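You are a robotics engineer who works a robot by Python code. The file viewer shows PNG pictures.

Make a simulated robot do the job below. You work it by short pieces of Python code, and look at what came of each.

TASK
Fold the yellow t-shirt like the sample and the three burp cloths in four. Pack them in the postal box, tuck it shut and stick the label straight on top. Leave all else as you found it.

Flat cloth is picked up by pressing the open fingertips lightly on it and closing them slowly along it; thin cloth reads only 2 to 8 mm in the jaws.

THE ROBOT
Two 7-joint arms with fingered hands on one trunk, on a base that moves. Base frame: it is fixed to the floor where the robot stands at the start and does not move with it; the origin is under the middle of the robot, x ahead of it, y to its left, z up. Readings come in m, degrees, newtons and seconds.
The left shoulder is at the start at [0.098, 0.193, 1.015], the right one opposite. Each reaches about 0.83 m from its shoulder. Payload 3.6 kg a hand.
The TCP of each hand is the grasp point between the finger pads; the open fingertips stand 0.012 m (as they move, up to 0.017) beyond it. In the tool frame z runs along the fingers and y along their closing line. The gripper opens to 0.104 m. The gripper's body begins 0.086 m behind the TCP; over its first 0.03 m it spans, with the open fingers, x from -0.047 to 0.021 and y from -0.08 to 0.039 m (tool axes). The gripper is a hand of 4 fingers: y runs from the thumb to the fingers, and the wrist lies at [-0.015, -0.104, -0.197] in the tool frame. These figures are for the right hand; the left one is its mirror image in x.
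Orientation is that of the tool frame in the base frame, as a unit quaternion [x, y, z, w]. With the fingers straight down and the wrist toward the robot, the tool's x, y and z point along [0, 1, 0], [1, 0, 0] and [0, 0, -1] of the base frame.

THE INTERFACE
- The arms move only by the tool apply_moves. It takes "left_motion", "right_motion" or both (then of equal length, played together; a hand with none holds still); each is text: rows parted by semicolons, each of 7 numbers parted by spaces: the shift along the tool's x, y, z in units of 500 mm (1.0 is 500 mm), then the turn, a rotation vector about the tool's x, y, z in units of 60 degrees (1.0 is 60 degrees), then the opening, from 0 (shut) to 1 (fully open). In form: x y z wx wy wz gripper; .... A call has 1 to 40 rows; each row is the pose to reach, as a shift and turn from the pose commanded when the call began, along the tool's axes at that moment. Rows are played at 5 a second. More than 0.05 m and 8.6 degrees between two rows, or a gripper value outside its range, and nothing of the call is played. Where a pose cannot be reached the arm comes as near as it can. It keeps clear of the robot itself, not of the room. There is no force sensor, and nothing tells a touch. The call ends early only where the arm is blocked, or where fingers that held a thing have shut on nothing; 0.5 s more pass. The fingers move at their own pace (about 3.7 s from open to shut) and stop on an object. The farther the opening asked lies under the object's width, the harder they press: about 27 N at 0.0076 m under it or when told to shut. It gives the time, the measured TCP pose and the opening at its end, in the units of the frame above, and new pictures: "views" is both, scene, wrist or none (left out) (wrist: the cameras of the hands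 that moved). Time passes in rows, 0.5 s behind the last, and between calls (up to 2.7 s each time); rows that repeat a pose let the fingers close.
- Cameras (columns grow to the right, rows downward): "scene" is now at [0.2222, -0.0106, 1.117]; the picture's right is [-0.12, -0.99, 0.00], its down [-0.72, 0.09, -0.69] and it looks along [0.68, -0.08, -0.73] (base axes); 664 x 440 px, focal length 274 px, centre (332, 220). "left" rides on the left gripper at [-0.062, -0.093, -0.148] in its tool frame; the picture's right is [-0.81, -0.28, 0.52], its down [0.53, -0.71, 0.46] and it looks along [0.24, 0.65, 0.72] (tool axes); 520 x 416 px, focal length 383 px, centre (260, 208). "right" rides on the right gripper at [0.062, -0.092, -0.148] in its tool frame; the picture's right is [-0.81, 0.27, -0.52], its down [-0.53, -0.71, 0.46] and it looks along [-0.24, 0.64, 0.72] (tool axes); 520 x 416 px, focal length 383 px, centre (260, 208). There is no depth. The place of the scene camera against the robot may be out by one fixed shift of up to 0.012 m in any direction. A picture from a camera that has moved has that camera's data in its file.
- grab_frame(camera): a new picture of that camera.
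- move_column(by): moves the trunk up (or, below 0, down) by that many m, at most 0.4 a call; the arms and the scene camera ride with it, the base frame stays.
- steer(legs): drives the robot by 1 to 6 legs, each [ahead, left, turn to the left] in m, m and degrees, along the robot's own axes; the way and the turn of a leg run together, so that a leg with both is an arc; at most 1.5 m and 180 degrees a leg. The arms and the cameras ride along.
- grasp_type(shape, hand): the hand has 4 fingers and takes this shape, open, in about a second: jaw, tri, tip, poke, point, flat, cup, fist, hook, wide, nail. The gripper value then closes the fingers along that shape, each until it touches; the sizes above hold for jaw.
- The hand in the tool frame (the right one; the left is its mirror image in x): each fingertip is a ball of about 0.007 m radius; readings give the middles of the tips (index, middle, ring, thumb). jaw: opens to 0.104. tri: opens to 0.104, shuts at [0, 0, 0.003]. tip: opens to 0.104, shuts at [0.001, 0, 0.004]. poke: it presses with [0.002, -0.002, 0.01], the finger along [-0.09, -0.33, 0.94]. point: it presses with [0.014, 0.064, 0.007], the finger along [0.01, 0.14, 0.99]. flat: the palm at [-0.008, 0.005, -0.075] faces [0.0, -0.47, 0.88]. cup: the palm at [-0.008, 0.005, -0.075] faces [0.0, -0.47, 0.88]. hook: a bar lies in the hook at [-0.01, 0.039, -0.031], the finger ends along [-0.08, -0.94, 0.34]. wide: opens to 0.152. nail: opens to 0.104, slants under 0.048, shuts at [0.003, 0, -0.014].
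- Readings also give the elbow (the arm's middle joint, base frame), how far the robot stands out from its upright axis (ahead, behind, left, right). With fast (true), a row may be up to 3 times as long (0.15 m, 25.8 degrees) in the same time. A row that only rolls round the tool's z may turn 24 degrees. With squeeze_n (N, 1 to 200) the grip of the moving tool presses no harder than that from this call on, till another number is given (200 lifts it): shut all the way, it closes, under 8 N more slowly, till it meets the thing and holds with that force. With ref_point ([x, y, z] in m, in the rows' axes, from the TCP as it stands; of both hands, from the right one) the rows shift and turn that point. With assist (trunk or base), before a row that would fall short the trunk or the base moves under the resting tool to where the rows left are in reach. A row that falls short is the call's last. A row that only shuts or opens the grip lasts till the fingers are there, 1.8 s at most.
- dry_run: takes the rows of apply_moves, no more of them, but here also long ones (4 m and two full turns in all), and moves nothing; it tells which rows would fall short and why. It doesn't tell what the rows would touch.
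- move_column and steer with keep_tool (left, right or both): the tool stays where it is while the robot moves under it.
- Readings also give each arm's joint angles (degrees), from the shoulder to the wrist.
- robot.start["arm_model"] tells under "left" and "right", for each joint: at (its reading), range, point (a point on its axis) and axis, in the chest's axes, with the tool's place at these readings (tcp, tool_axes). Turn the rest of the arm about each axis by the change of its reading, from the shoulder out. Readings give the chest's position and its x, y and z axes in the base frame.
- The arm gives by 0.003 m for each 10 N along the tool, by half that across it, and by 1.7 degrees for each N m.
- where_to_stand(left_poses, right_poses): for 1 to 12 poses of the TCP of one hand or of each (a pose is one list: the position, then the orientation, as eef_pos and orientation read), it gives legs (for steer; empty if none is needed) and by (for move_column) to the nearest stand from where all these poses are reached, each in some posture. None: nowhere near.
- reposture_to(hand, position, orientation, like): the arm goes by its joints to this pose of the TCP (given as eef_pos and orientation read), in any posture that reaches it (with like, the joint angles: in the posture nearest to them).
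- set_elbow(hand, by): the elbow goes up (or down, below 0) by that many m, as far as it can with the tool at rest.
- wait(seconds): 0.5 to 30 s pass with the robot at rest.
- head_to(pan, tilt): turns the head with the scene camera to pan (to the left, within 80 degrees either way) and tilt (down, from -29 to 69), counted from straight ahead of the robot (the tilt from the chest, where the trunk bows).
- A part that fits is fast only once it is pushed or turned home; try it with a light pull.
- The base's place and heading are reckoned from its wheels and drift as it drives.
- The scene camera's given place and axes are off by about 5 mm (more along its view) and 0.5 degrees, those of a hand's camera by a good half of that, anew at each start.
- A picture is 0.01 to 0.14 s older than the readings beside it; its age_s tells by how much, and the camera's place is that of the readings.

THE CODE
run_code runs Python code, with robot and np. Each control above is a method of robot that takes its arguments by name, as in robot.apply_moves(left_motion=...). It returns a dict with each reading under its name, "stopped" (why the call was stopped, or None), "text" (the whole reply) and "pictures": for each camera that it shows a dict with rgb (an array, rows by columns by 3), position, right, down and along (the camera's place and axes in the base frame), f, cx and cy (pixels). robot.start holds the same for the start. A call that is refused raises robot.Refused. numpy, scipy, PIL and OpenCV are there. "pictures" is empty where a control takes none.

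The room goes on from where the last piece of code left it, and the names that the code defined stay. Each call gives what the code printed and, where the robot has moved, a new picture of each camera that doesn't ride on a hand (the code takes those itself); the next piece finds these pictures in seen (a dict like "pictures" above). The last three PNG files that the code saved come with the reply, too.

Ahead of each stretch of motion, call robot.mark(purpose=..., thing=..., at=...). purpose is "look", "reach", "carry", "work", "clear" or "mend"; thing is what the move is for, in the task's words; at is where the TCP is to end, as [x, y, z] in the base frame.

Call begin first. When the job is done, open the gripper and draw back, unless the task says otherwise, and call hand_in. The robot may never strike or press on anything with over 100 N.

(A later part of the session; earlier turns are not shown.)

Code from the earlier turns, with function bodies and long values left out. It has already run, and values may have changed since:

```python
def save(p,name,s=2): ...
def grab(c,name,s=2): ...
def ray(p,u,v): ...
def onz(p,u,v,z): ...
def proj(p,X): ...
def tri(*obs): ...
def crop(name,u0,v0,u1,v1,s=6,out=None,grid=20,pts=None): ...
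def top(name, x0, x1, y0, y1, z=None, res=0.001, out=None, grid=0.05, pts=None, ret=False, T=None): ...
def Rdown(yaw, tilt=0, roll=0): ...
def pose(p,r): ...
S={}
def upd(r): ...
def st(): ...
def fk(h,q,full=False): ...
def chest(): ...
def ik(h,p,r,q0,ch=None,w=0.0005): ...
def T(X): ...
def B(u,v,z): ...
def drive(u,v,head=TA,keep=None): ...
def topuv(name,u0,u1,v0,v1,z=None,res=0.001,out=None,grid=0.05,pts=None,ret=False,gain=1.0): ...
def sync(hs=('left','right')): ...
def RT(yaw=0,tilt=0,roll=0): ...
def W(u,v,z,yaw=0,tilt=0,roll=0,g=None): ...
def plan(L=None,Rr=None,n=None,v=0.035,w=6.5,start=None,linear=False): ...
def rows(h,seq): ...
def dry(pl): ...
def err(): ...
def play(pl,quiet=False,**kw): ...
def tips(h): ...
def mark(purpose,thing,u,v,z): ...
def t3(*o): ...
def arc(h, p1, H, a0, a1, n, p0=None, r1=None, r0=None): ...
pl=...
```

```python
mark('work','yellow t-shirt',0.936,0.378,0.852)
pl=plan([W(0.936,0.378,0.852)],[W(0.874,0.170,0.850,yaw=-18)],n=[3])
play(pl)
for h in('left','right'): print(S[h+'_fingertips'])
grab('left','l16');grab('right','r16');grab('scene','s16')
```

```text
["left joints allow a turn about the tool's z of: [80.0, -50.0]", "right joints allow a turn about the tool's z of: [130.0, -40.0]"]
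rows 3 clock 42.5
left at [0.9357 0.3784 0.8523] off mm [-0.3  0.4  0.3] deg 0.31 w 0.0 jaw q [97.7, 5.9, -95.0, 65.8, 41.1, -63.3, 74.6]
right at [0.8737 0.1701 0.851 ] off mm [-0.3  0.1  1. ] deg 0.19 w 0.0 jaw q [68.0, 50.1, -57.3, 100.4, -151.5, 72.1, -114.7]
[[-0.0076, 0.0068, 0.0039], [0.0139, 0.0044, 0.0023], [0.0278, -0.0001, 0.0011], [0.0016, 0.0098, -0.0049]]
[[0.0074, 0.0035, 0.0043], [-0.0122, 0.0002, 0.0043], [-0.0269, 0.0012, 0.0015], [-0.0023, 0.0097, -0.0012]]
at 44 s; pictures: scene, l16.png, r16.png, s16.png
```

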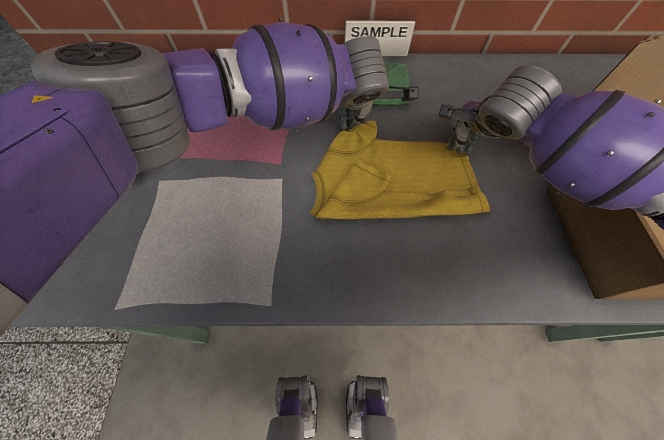

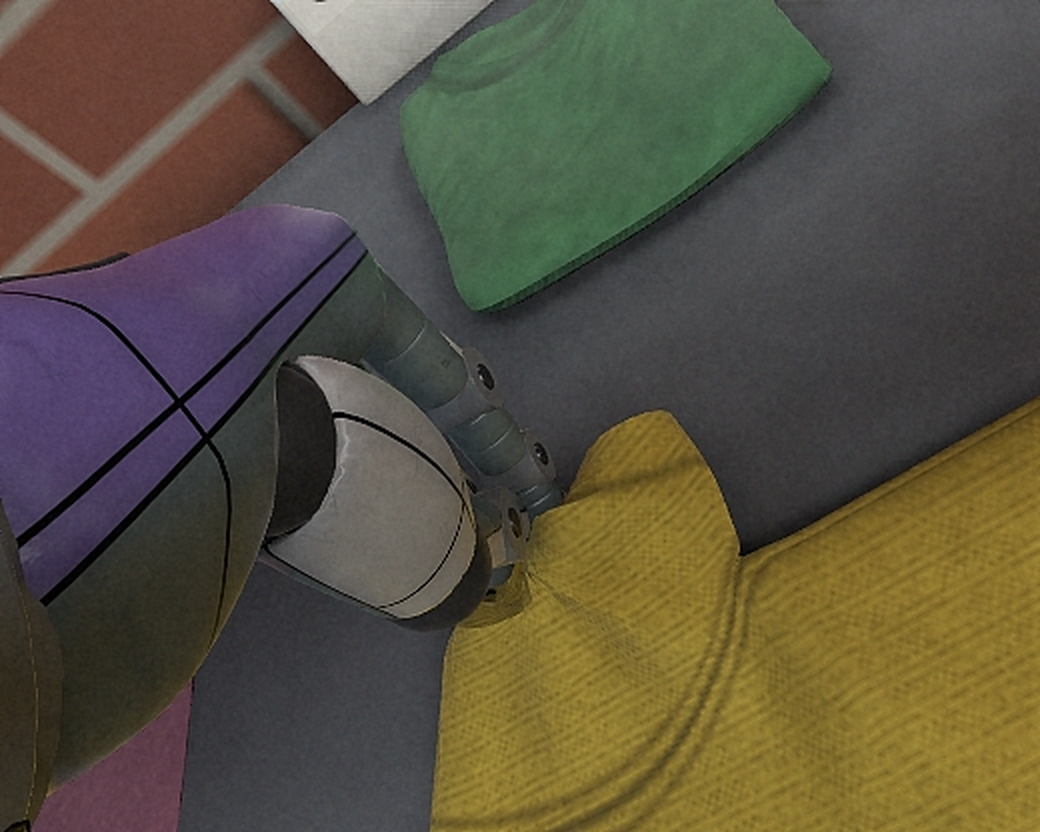

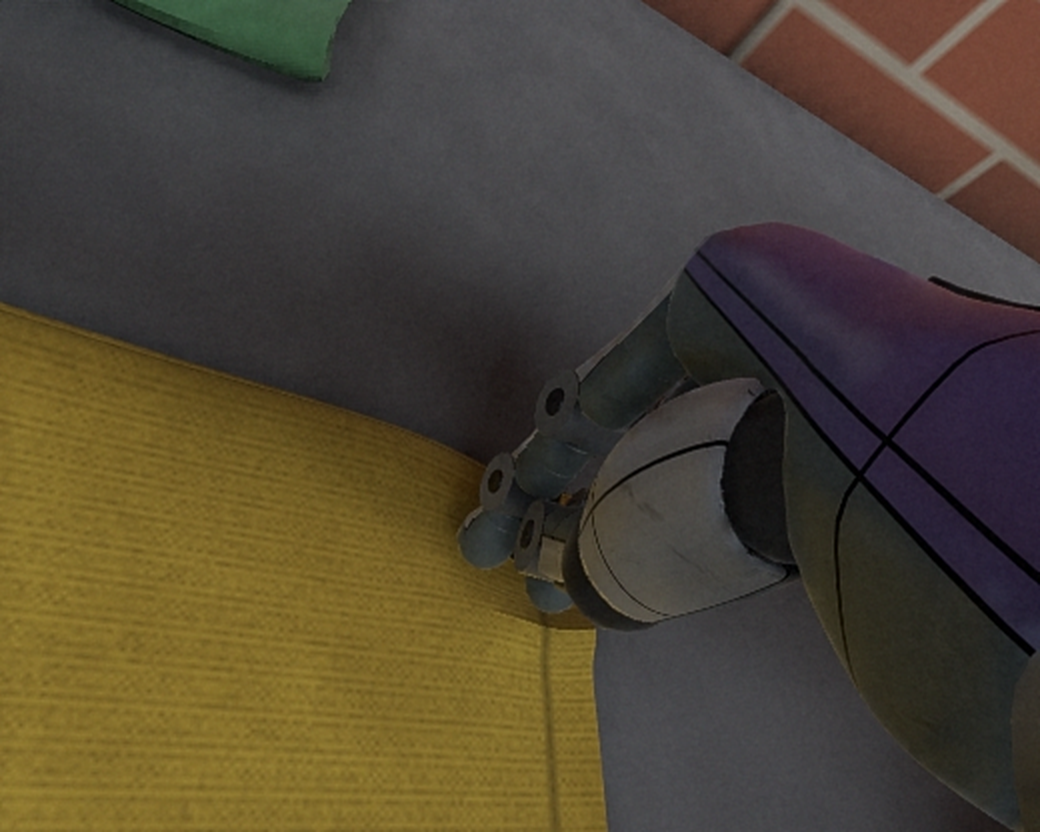

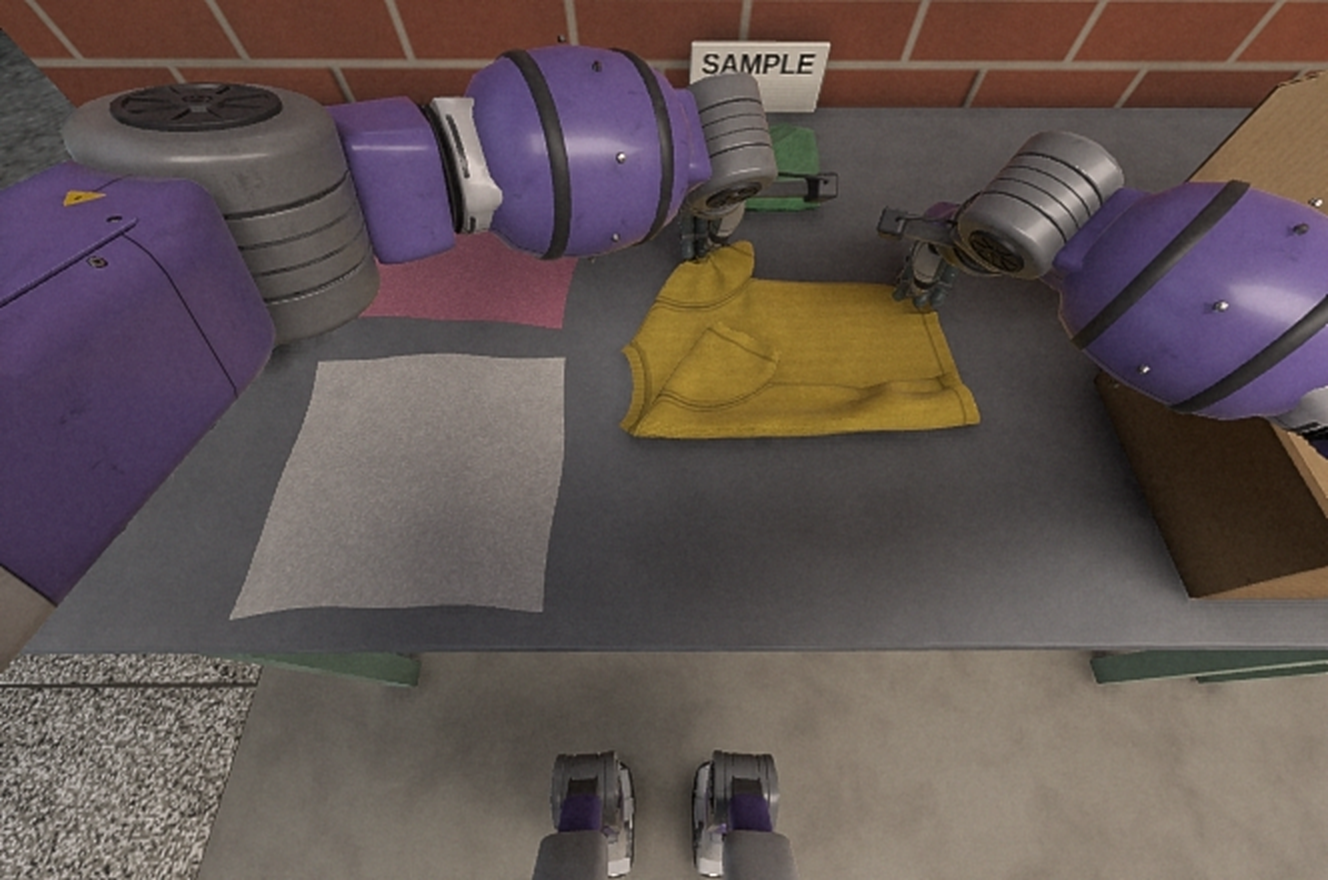

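```python
mark('mend','yellow t-shirt',0.872,0.170,0.858)
pl=plan(None,[W(0.872,0.170,0.858,yaw=-14,tilt=2,g=0.036)],n=[6])
play(pl)
print(tips('right'))
grab('right','r17');grab('scene','s17',0)
topuv('r17',0.78,0.96,0.10,0.32,z=0.829,res=0.0003,grid=0.02,gain=1.6)
topuv('s17',0.66,1.02,0.08,0.52,z=0.829,res=0.0004,grid=0.02,gain=1.3)
```

```text
["right joints allow a turn about the tool's z of: [140.0, -40.0]"]
rows 6 clock 45.9
left at [0.9356 0.3783 0.8521] off mm [-0.4  0.3  0.1] deg 0.31 w 0.0 jaw q [97.6, 5.9, -95.0, 65.8, 41.1, -63.3, 74.6]
right at [0.8714 0.1701 0.8584] off mm [-0.6  0.1  0.4] deg 0.34 w 0.036 jaw q [67.7, 52.2, -57.4, 102.9, -151.6, 69.6, -116.5]
[[0.8965 0.1706 0.8555]
 [0.8939 0.1537 0.8552]
 [0.8897 0.1373 0.8584]
 [0.8458 0.1754 0.8551]]
at 46 s; pictures: scene, r17.png, r17_t.png, s17_t.png
```

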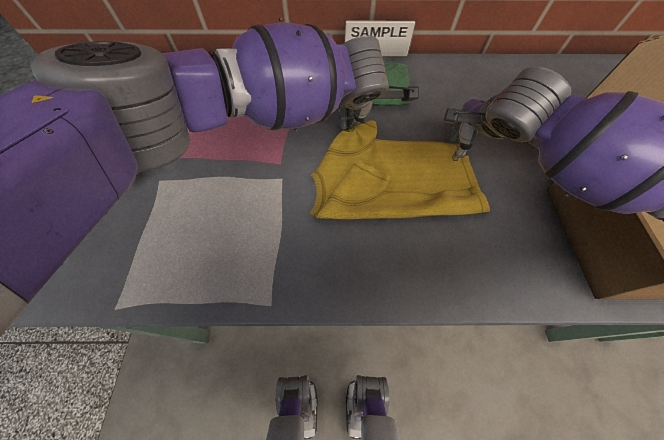

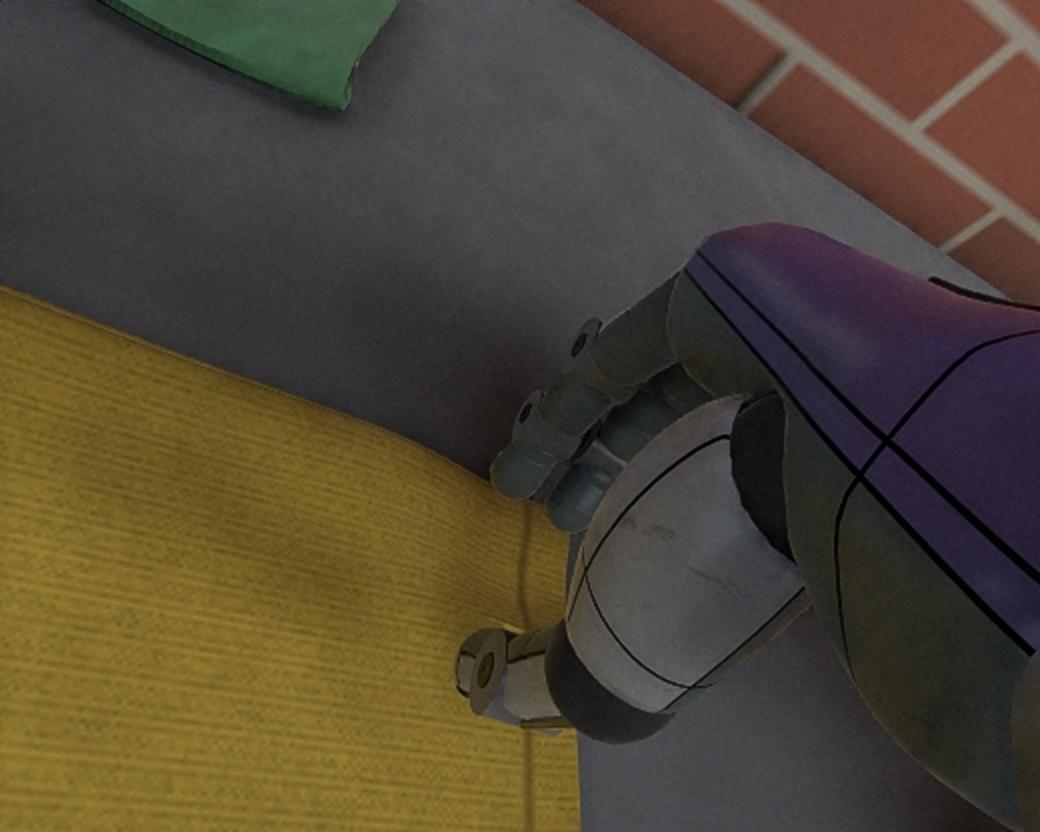

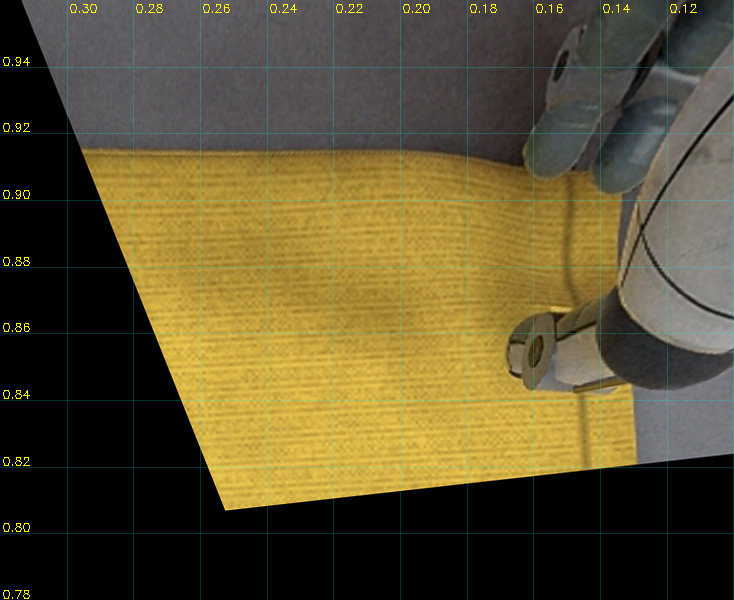

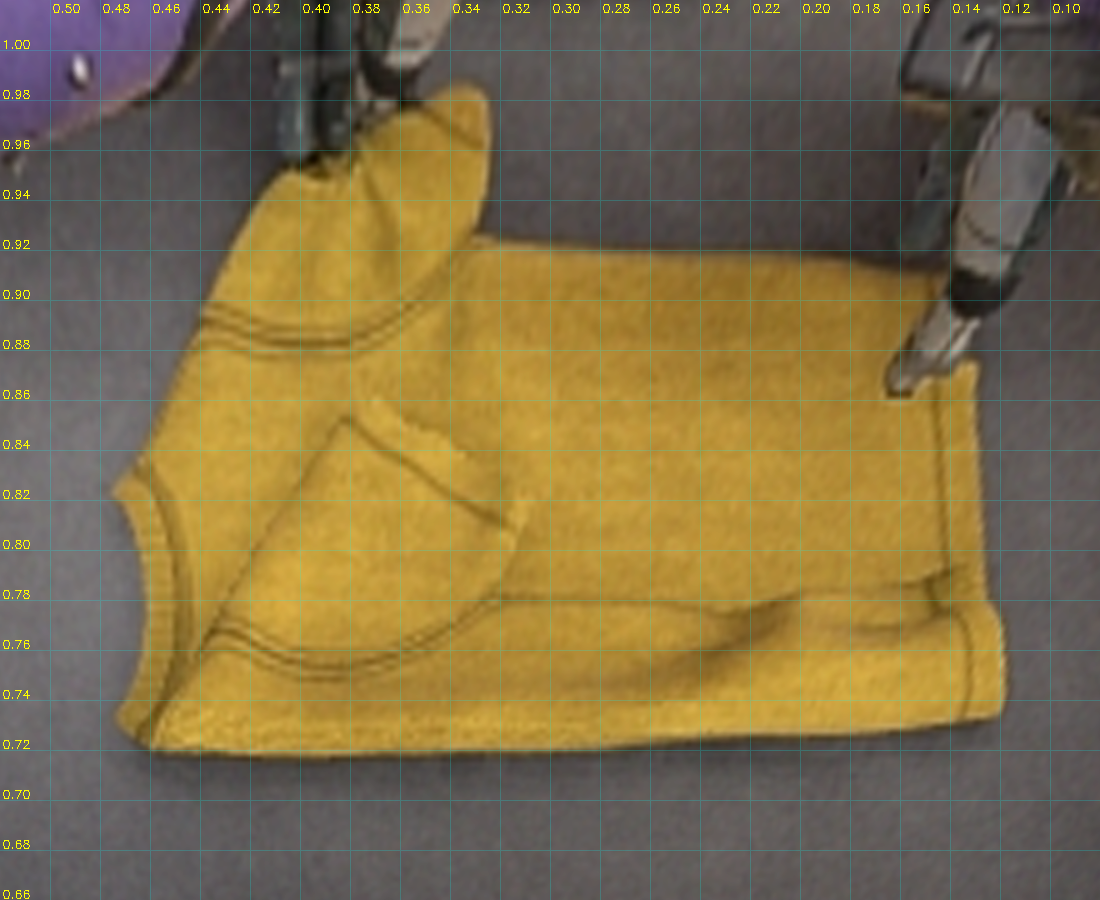

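```python
mark('mend','yellow t-shirt',0.876,0.168,0.8315)
pl=plan(None,[W(0.8835,0.166,0.843,yaw=-12,tilt=1,g=0.032),W(0.8835,0.166,0.8315,yaw=-12,tilt=1)],n=[2,2])
play(pl); print(tips('right'))
pl=plan(None,[W(0.876,0.1676,0.8315,yaw=-12,tilt=1,g=0.0)],n=[8],linear=True)
play(pl,squeeze_n=9); print(S['right_fingertips'])
grab('right','r18')
```

```text
["right joints allow a turn about the tool's z of: [60.0, -30.0]"]
rows 4 clock 47.0
left at [0.9355 0.3783 0.8522] off mm [-0.5  0.3  0.2] deg 0.31 w 0.0 jaw q [97.6, 5.9, -95.0, 65.8, 41.1, -63.3, 74.6]
right at [0.8834 0.166  0.8336] off mm [-0.1  0.   2.1] deg 0.14 w 0.0327 jaw q [67.5, 50.3, -58.5, 96.4, -150.6, 63.9, -120.5]
[[0.9071 0.1675 0.8302]
 [0.9043 0.1506 0.8303]
 [0.9014 0.135  0.833 ]
 [0.8594 0.171  0.8302]]
["right joints allow a turn about the tool's z of: [50.0, -30.0]"]
rows 8 clock 49.6
left at [0.9354 0.3784 0.8521] off mm [-0.6  0.4  0.1] deg 0.31 w 0.0 jaw q [97.6, 5.9, -95.0, 65.7, 41.1, -63.2, 74.6]
right at [0.876  0.1679 0.8329] off mm [0.  0.3 1.4] deg 0.12 w 0.0085 jaw q [66.7, 51.1, -58.5, 98.2, -151.2, 64.3, -119.3]
[[0.0053, 0.0094, 0.0041], [-0.0107, 0.0095, 0.0041], [-0.0271, 0.0067, 0.0005], [0.0014, -0.0048, 0.0019]]
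at 50 s; pictures: scene, r18.png
```

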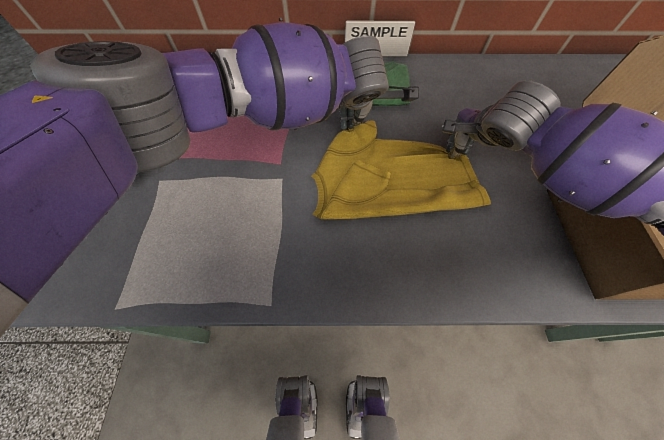

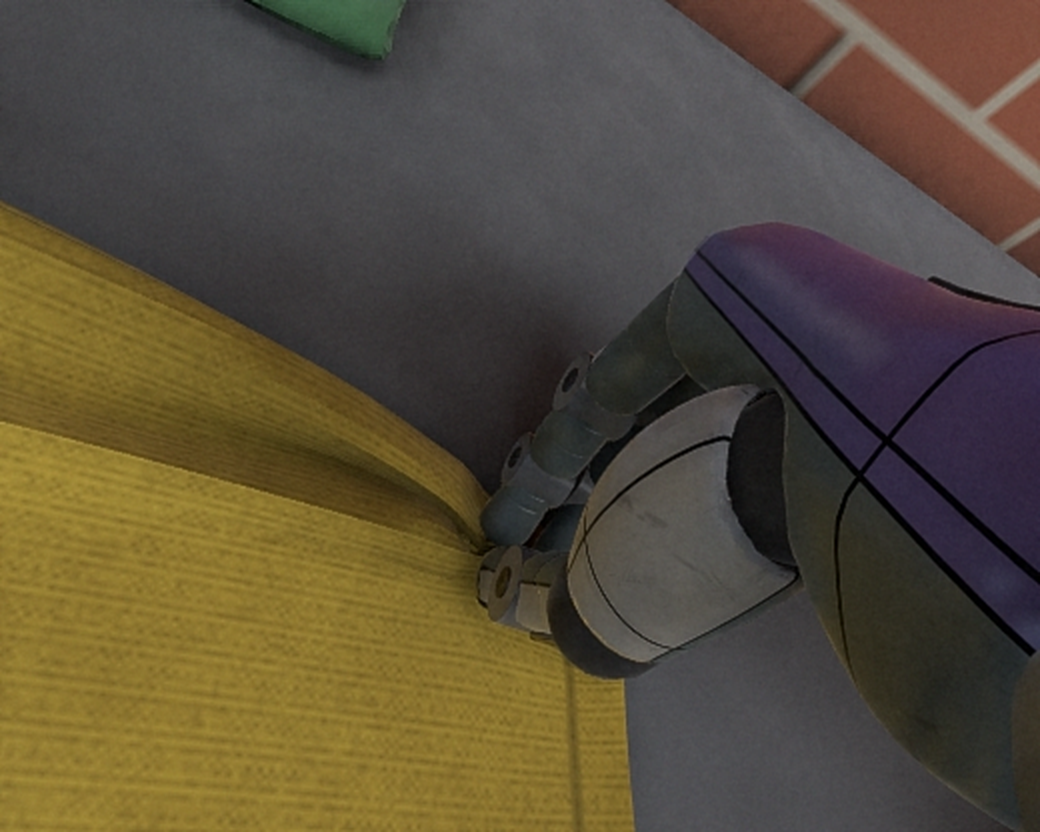

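```python
mark('work','yellow t-shirt',0.915,0.378,0.890)
pl=plan([W(0.915,0.378,0.890)],[W(0.873,0.168,0.855,yaw=-8,tilt=1)],n=[4])
play(pl); print(S['right_fingertips'])
grab('right','r19');grab('left','l19');grab('scene','s19',0)
topuv('s19',0.66,1.02,0.08,0.52,z=0.829,res=0.0004,grid=0.02,gain=1.3)
```

```text
["left joints allow a turn about the tool's z of: [90.0, -60.0]", "right joints allow a turn about the tool's z of: [60.0, -30.0]"]
rows 4 clock 50.9
left at [0.9145 0.3783 0.8907] off mm [-0.5  0.3  0.7] deg 0.2 w 0.0 jaw q [100.5, 9.6, -93.0, 76.6, 41.7, -70.5, 77.1]
right at [0.873  0.1676 0.8557] off mm [-0.  -0.4  0.7] deg 0.23 w 0.0079 jaw q [68.4, 53.7, -58.1, 101.2, -147.0, 64.2, -123.6]
[[0.0062, 0.0084, 0.0025], [-0.0109, 0.0089, 0.0031], [-0.0272, 0.0053, 0.0005], [0.0014, -0.0048, 0.0019]]
at 51 s; pictures: scene, r19.png, l19.png, s19_t.png
```

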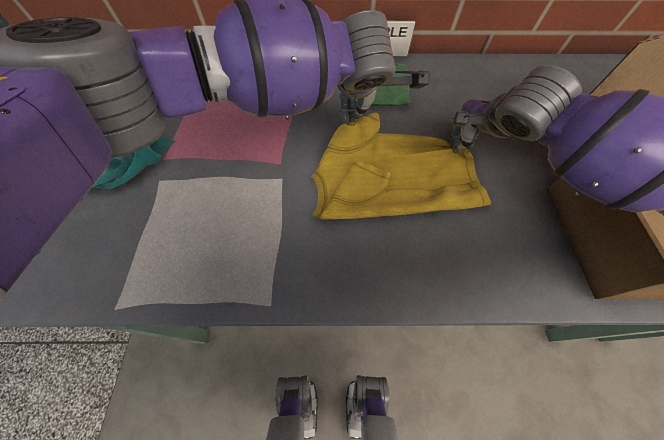

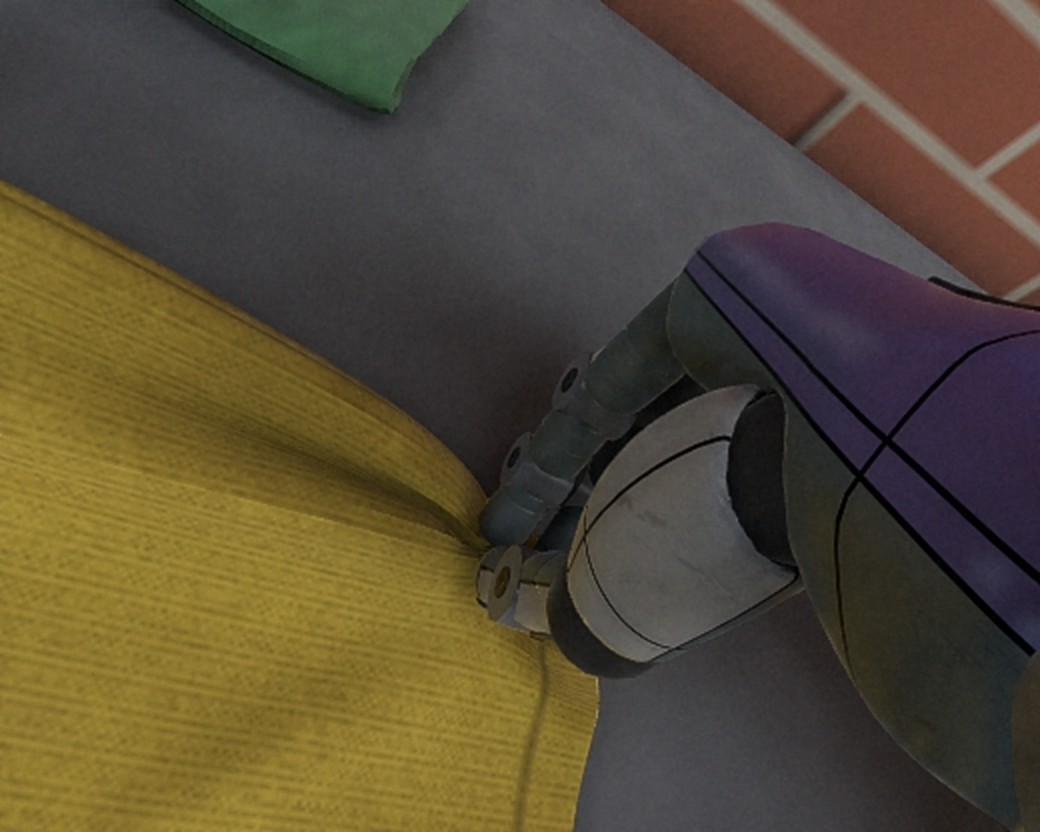

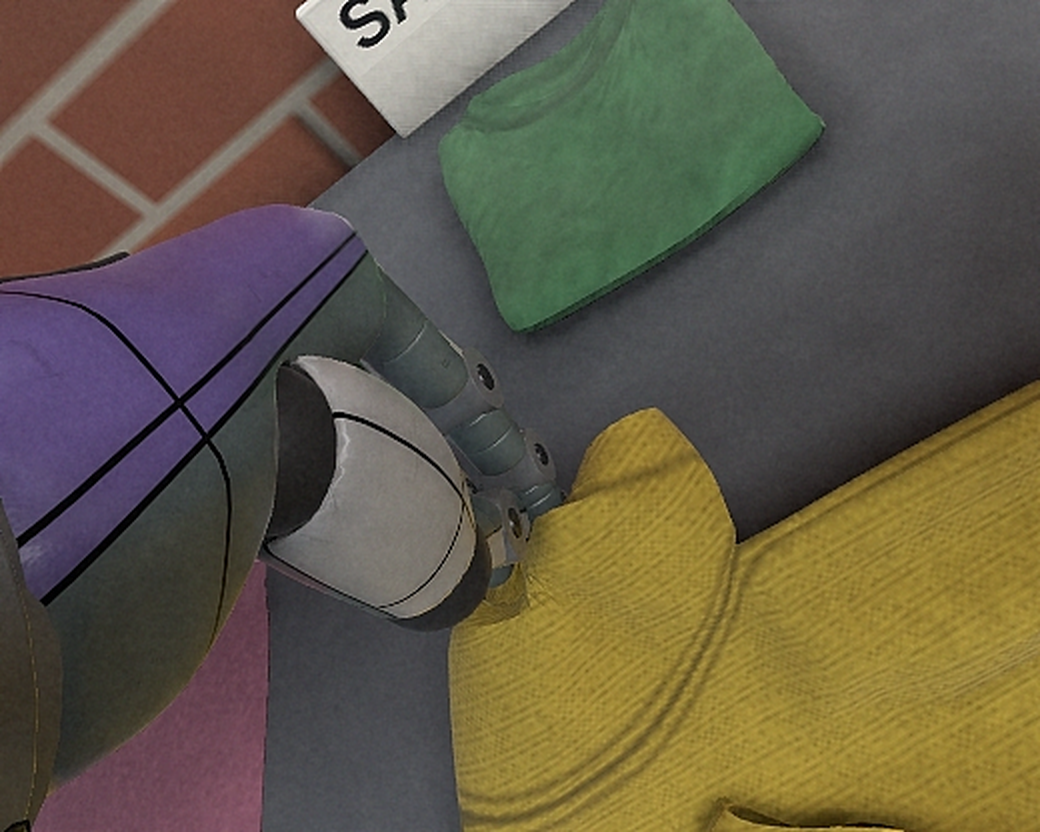

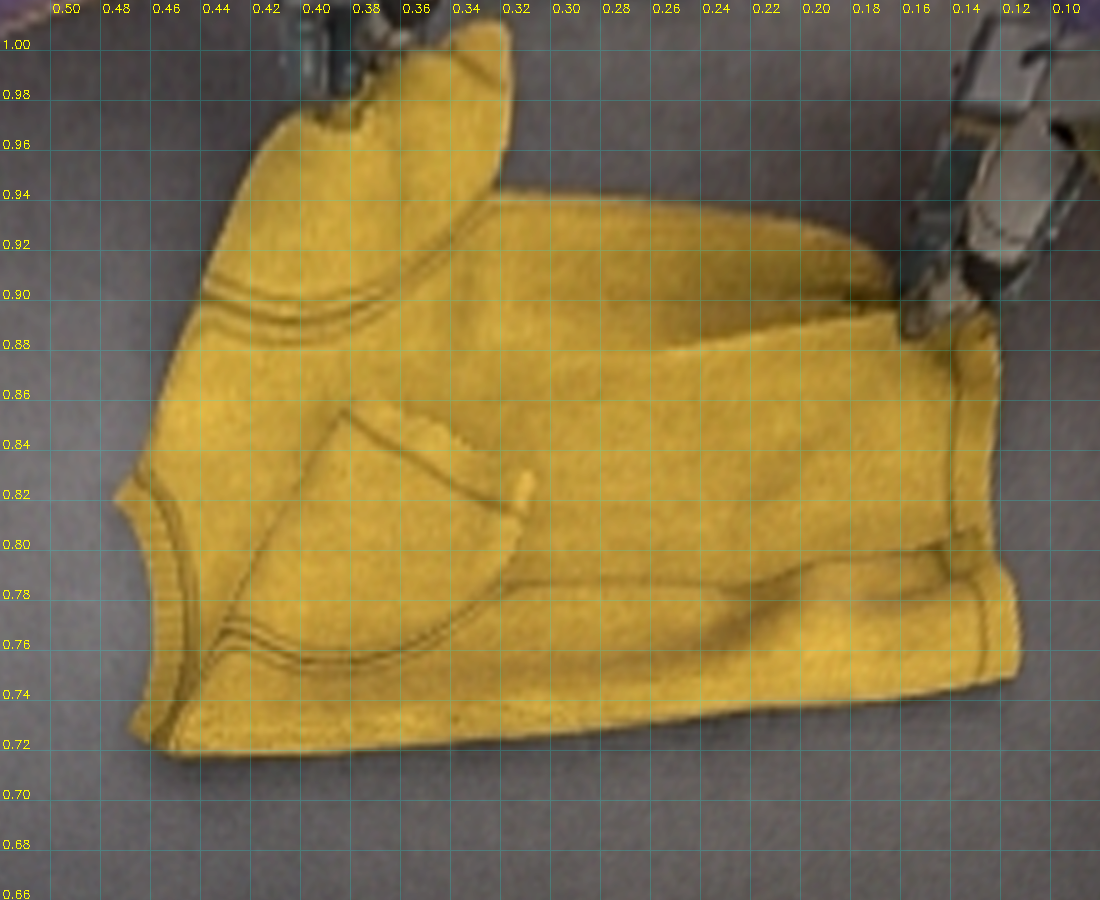

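```python
mark('work','yellow t-shirt',0.773,0.366,0.851)
pl=plan([W(0.865,0.374,0.912),W(0.805,0.368,0.895),W(0.773,0.366,0.851)],[W(0.865,0.167,0.860,yaw=-4),W(0.855,0.166,0.856,yaw=0),W(0.851,0.165,0.847,yaw=2)],n=[4,4,5])
play(pl); print(S['right_fingertips'])
grab('right','r20');grab('left','l20');grab('scene','s20',0)
topuv('s20',0.66,1.02,0.08,0.52,z=0.829,res=0.0004,grid=0.02,gain=1.3)
```

```text
["left joints allow a turn about the tool's z of: [70.0, -100.0]", "right joints allow a turn about the tool's z of: [170.0, -20.0]"]
rows 13 clock 54.1
left at [0.7724 0.3665 0.851 ] off mm [-0.6  0.5 -0. ] deg 0.23 w 0.0 jaw q [94.2, 13.0, -99.9, 104.5, 30.5, -86.3, 98.9]
right at [0.8505 0.1648 0.8473] off mm [-0.5 -0.2  0.3] deg 0.32 w 0.0079 jaw q [66.6, 58.6, -59.3, 103.4, -141.1, 56.5, -133.1]
[[0.0064, 0.0093, 0.0024], [-0.0109, 0.0089, 0.0031], [-0.0272, 0.0053, 0.0005], [0.0022, -0.0049, 0.0008]]
at 54 s; pictures: scene, r20.png, l20.png, s20_t.png
```

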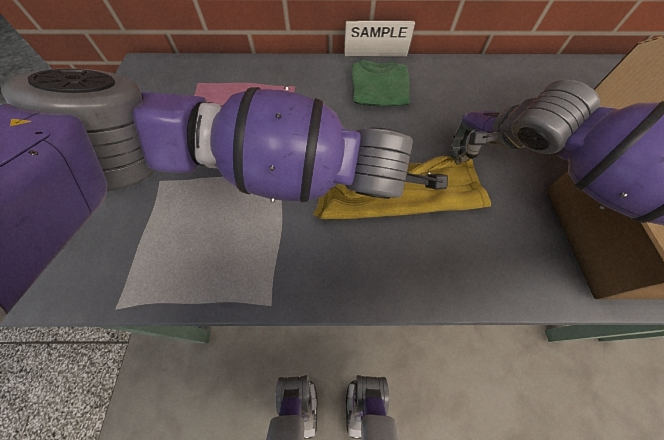

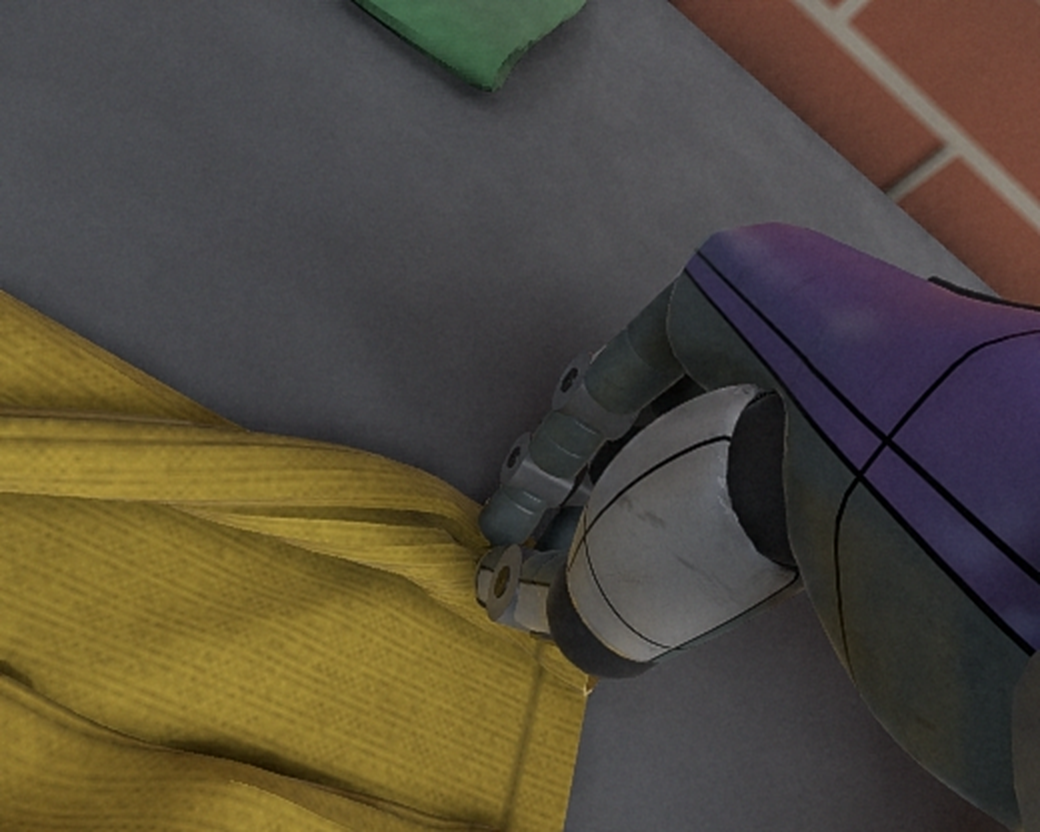

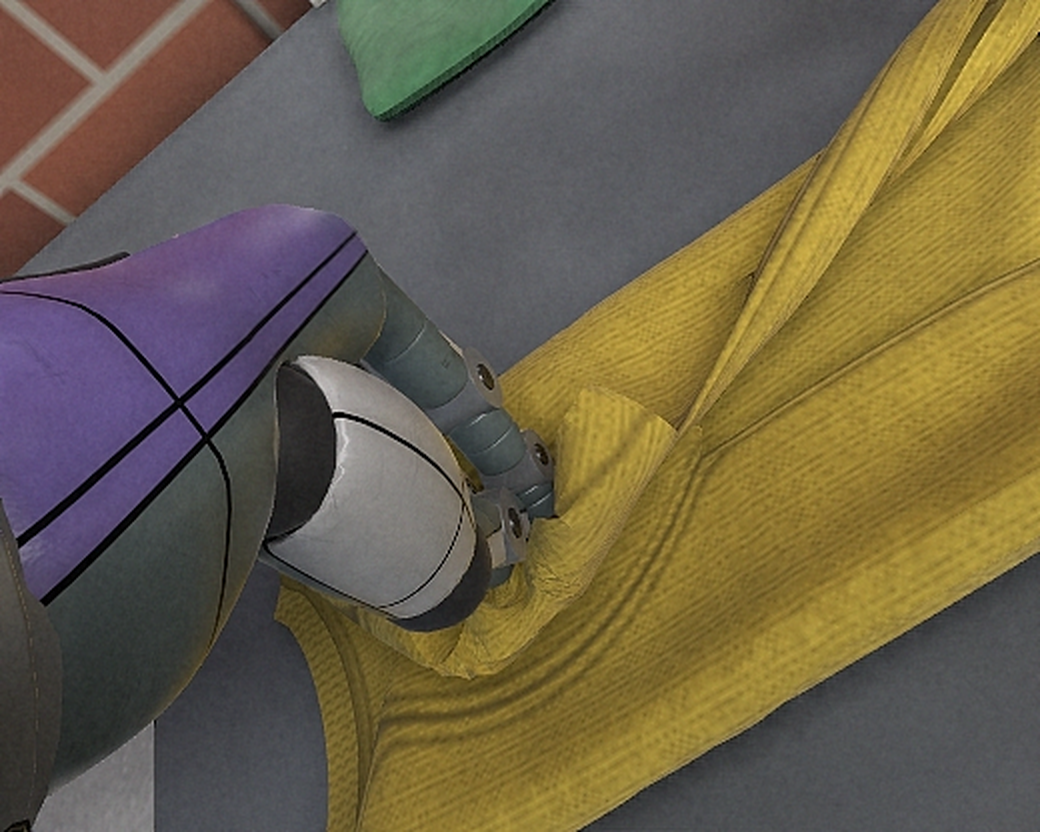

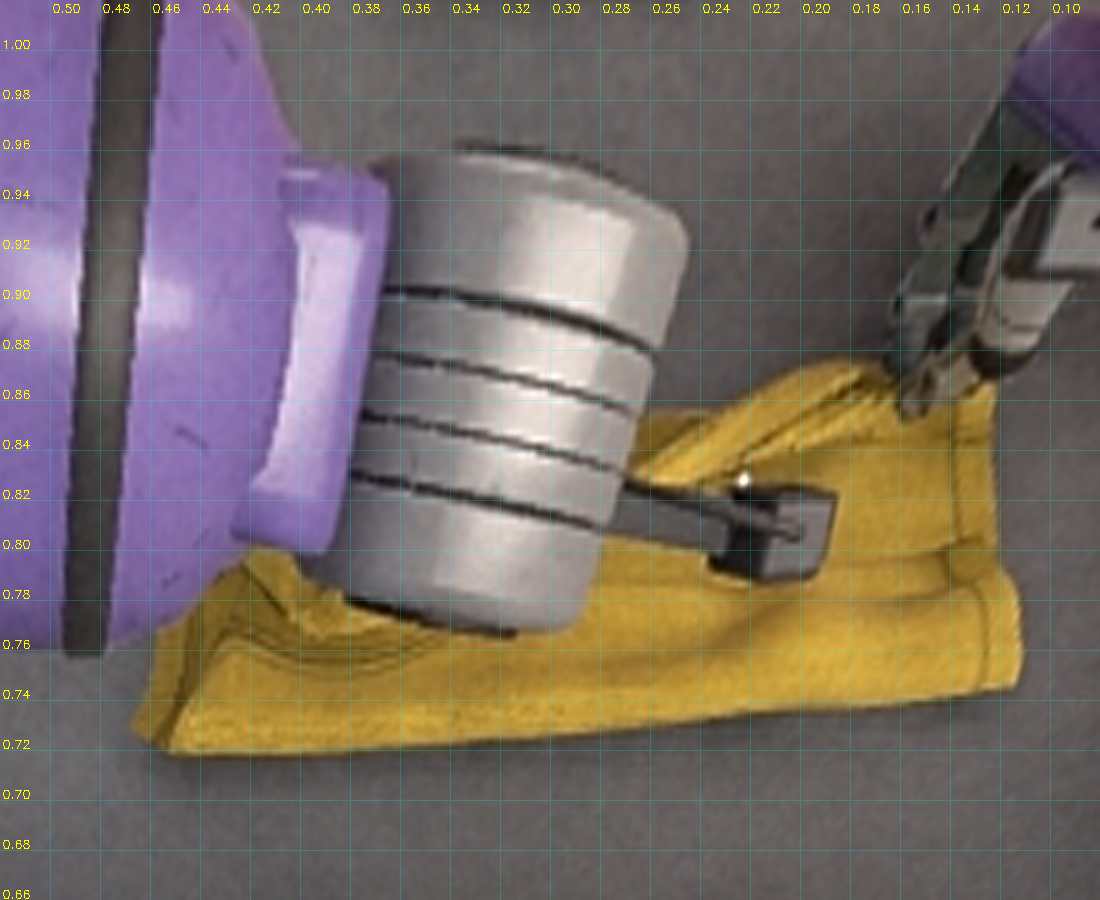

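```python
for uv in((250,189),(305,147),(410,76)): print('far',T(onz('l20',*uv,0.832)))
for uv in((290,416),(520,277)): print('near',T(onz('l20',*uv,0.832)))
for uv in((0,146),(120,213),(240,250)): print('far r',T(onz('r20',*uv,0.832)))
topuv('l20',0.66,0.92,0.12,0.52,z=0.834,res=0.0004,grid=0.02,gain=1.2)
```

```text
far [0.8466 0.3623 0.832 ]
far [0.8498 0.3191 0.832 ]
far [0.8492 0.2479 0.832 ]
near [0.7181 0.3826 0.832 ]
near [0.7263 0.274  0.832 ]
far r [0.8477 0.2914 0.832 ]
far r [0.851  0.2352 0.832 ]
far r [0.8705 0.1742 0.832 ]
at 54 s; pictures: l20_t.png
```

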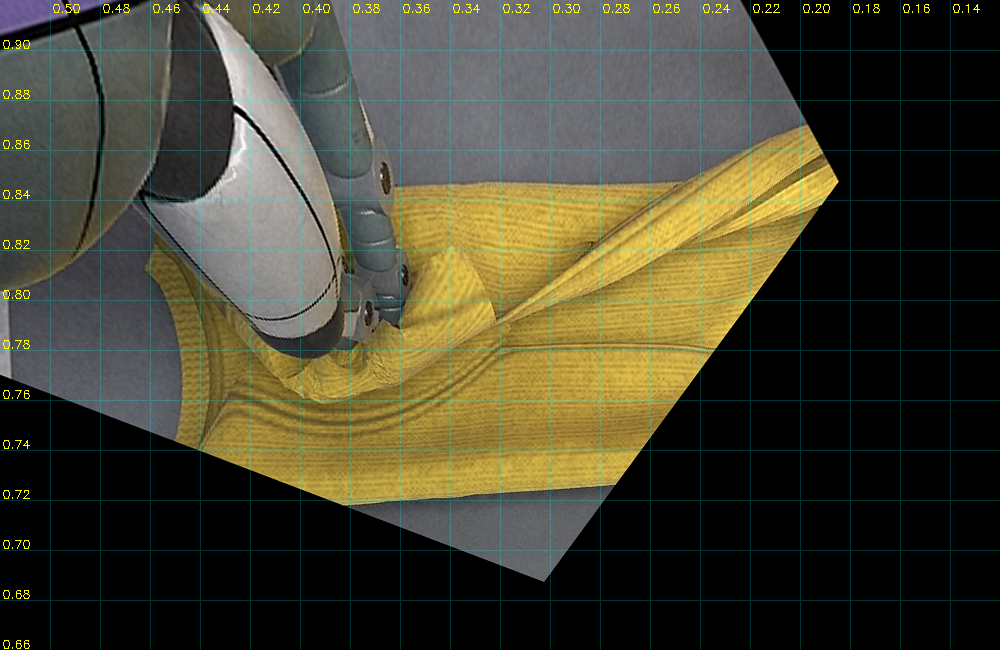

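```python
mark('work','yellow t-shirt',0.797,0.368,0.851)
pl=plan([W(0.815,0.370,0.885),W(0.878,0.374,0.897),W(0.835,0.370,0.885),W(0.797,0.368,0.851)],[W(0.868,0.166,0.855,yaw=0),W(0.890,0.167,0.856,yaw=-3),W(0.880,0.166,0.853,yaw=0),W(0.870,0.166,0.846,yaw=0)],n=[3,4,4,4])
play(pl); print(S['right_fingertips'])
grab('right','r21');grab('left','l21');grab('scene','s21',0)
topuv('l21',0.66,0.92,0.12,0.52,z=0.834,res=0.0004,grid=0.02,gain=1.2)
```

```text
["left joints allow a turn about the tool's z of: [60.0, -110.0]", "right joints allow a turn about the tool's z of: [150.0, -20.0]"]
rows 15 clock 57.6
left at [0.7967 0.3685 0.852 ] off mm [-0.3  0.5  1. ] deg 0.08 w 0.0 jaw q [95.4, 13.0, -99.2, 100.4, 31.9, -82.9, 96.1]
right at [0.8693 0.1664 0.8464] off mm [-0.7  0.4  0.4] deg 0.16 w 0.0079 jaw q [68.3, 55.5, -59.2, 99.5, -141.5, 57.5, -133.1]
[[0.0064, 0.0093, 0.0024], [-0.0109, 0.0089, 0.0031], [-0.0272, 0.0053, 0.0005], [0.0022, -0.0049, 0.0008]]
at 58 s; pictures: scene, r21.png, l21.png, l21_t.png
```

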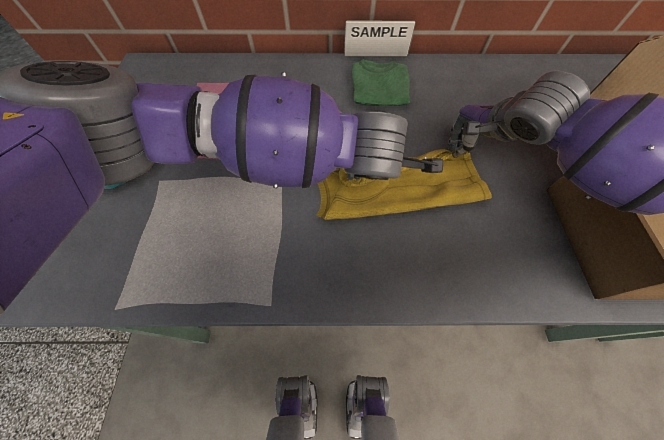

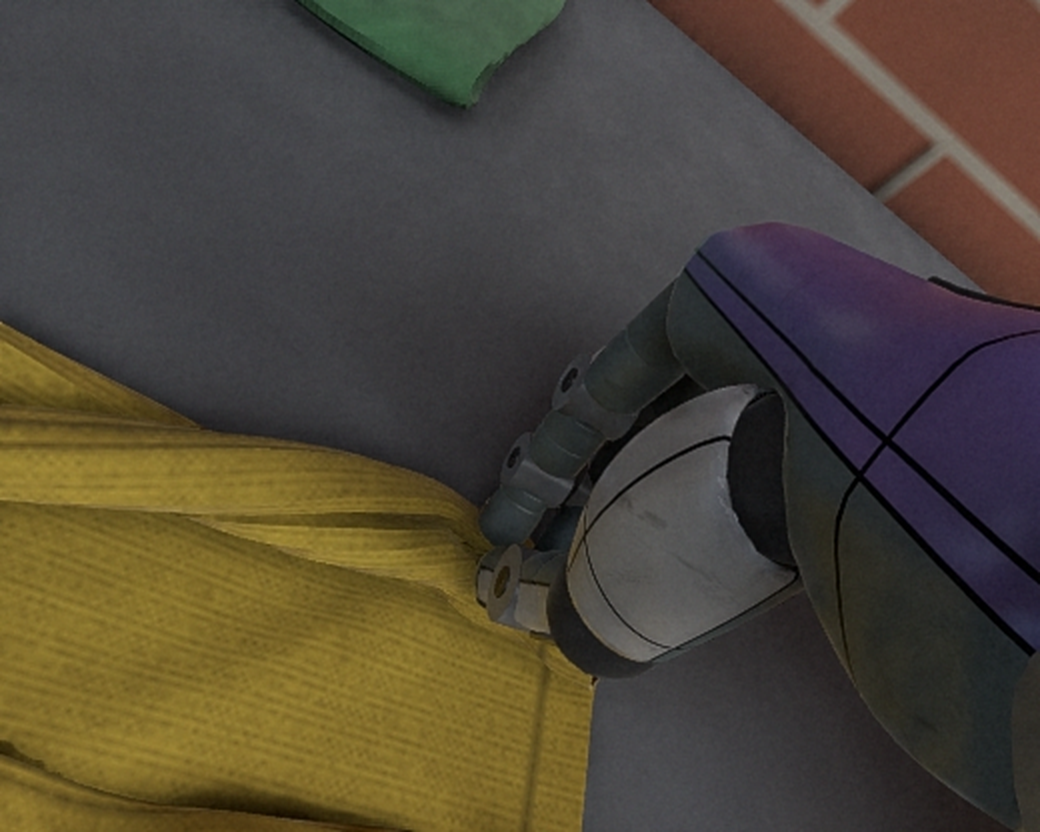

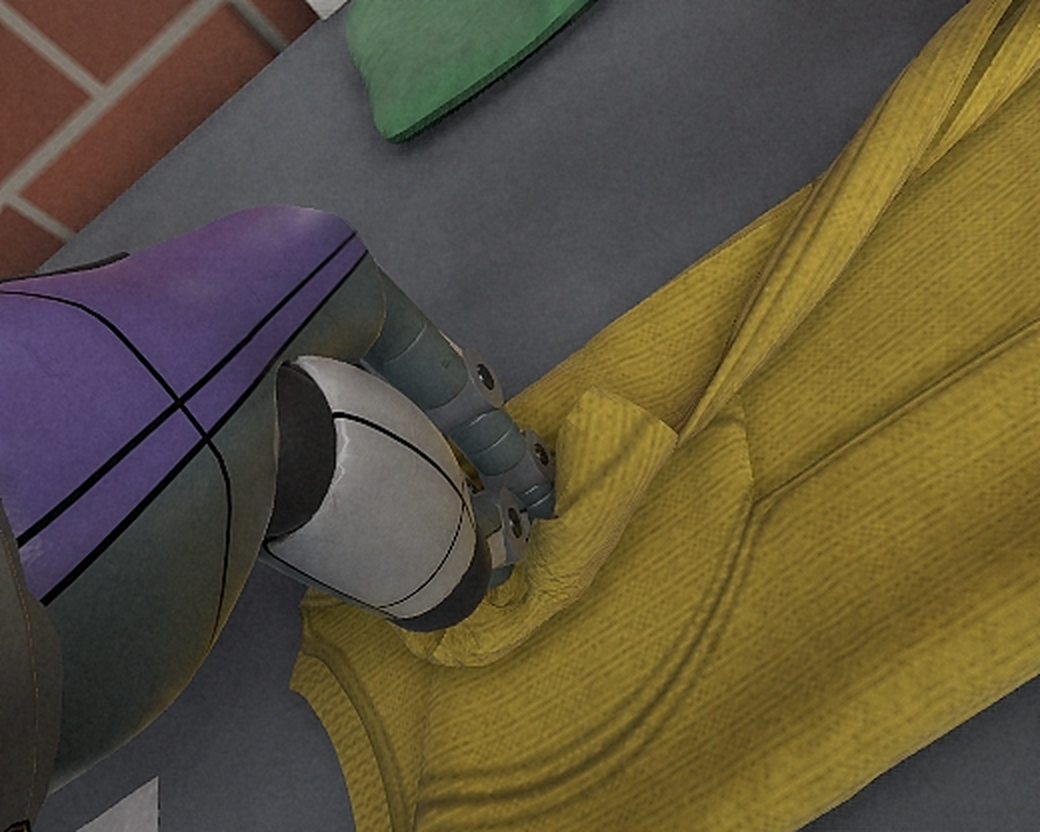

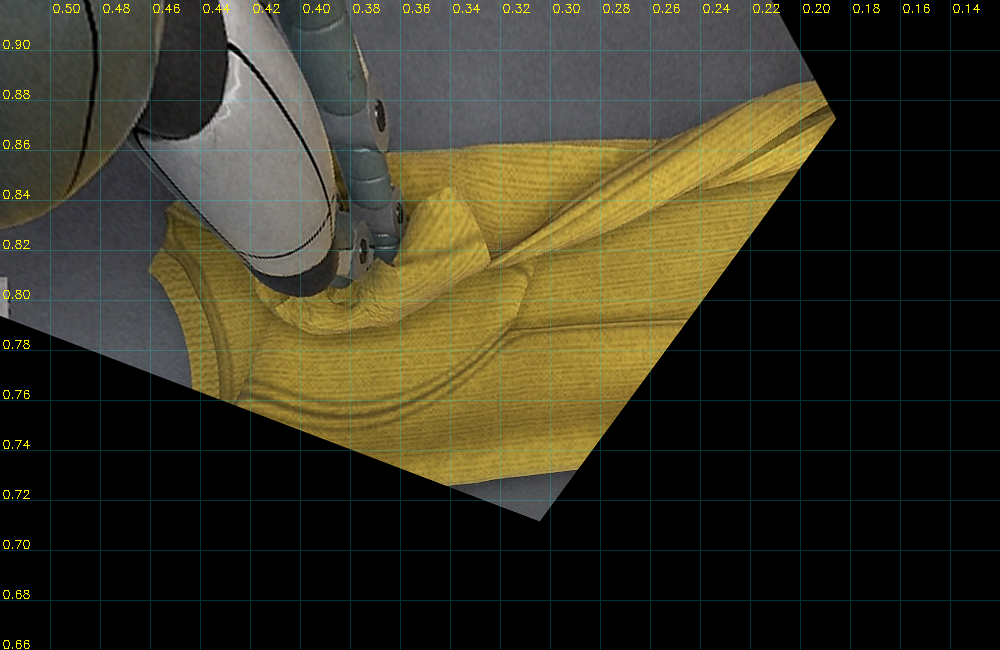

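```python
mark('clear','yellow t-shirt',0.815,0.368,0.875)
pl=plan([W(0.800,0.368,0.853,g=0.024),W(0.822,0.366,0.875,g=0.034)],[W(0.873,0.166,0.848,g=0.024),W(0.890,0.168,0.868,yaw=-6,g=0.034)],n=[5,3])
play(pl)
grab('right','r22');grab('left','l22');grab('scene','s22',0)
topuv('s22',0.66,1.02,0.08,0.52,z=0.829,res=0.0004,grid=0.02,gain=1.3)
```

```text
["left joints allow a turn about the tool's z of: [60.0, -60.0]", "right joints allow a turn about the tool's z of: [130.0, -30.0]"]
rows 8 clock 61.1
left at [0.8215 0.3664 0.8754] off mm [-0.5  0.4  0.4] deg 0.2 w 0.0323 jaw q [97.7, 12.6, -96.4, 97.1, 35.4, -81.9, 91.8]
right at [0.8893 0.1679 0.8684] off mm [-0.7 -0.1  0.4] deg 0.16 w 0.0319 jaw q [71.7, 52.3, -58.0, 97.5, -142.4, 63.9, -129.4]
at 61 s; pictures: scene, r22.png, l22.png, s22_t.png
```

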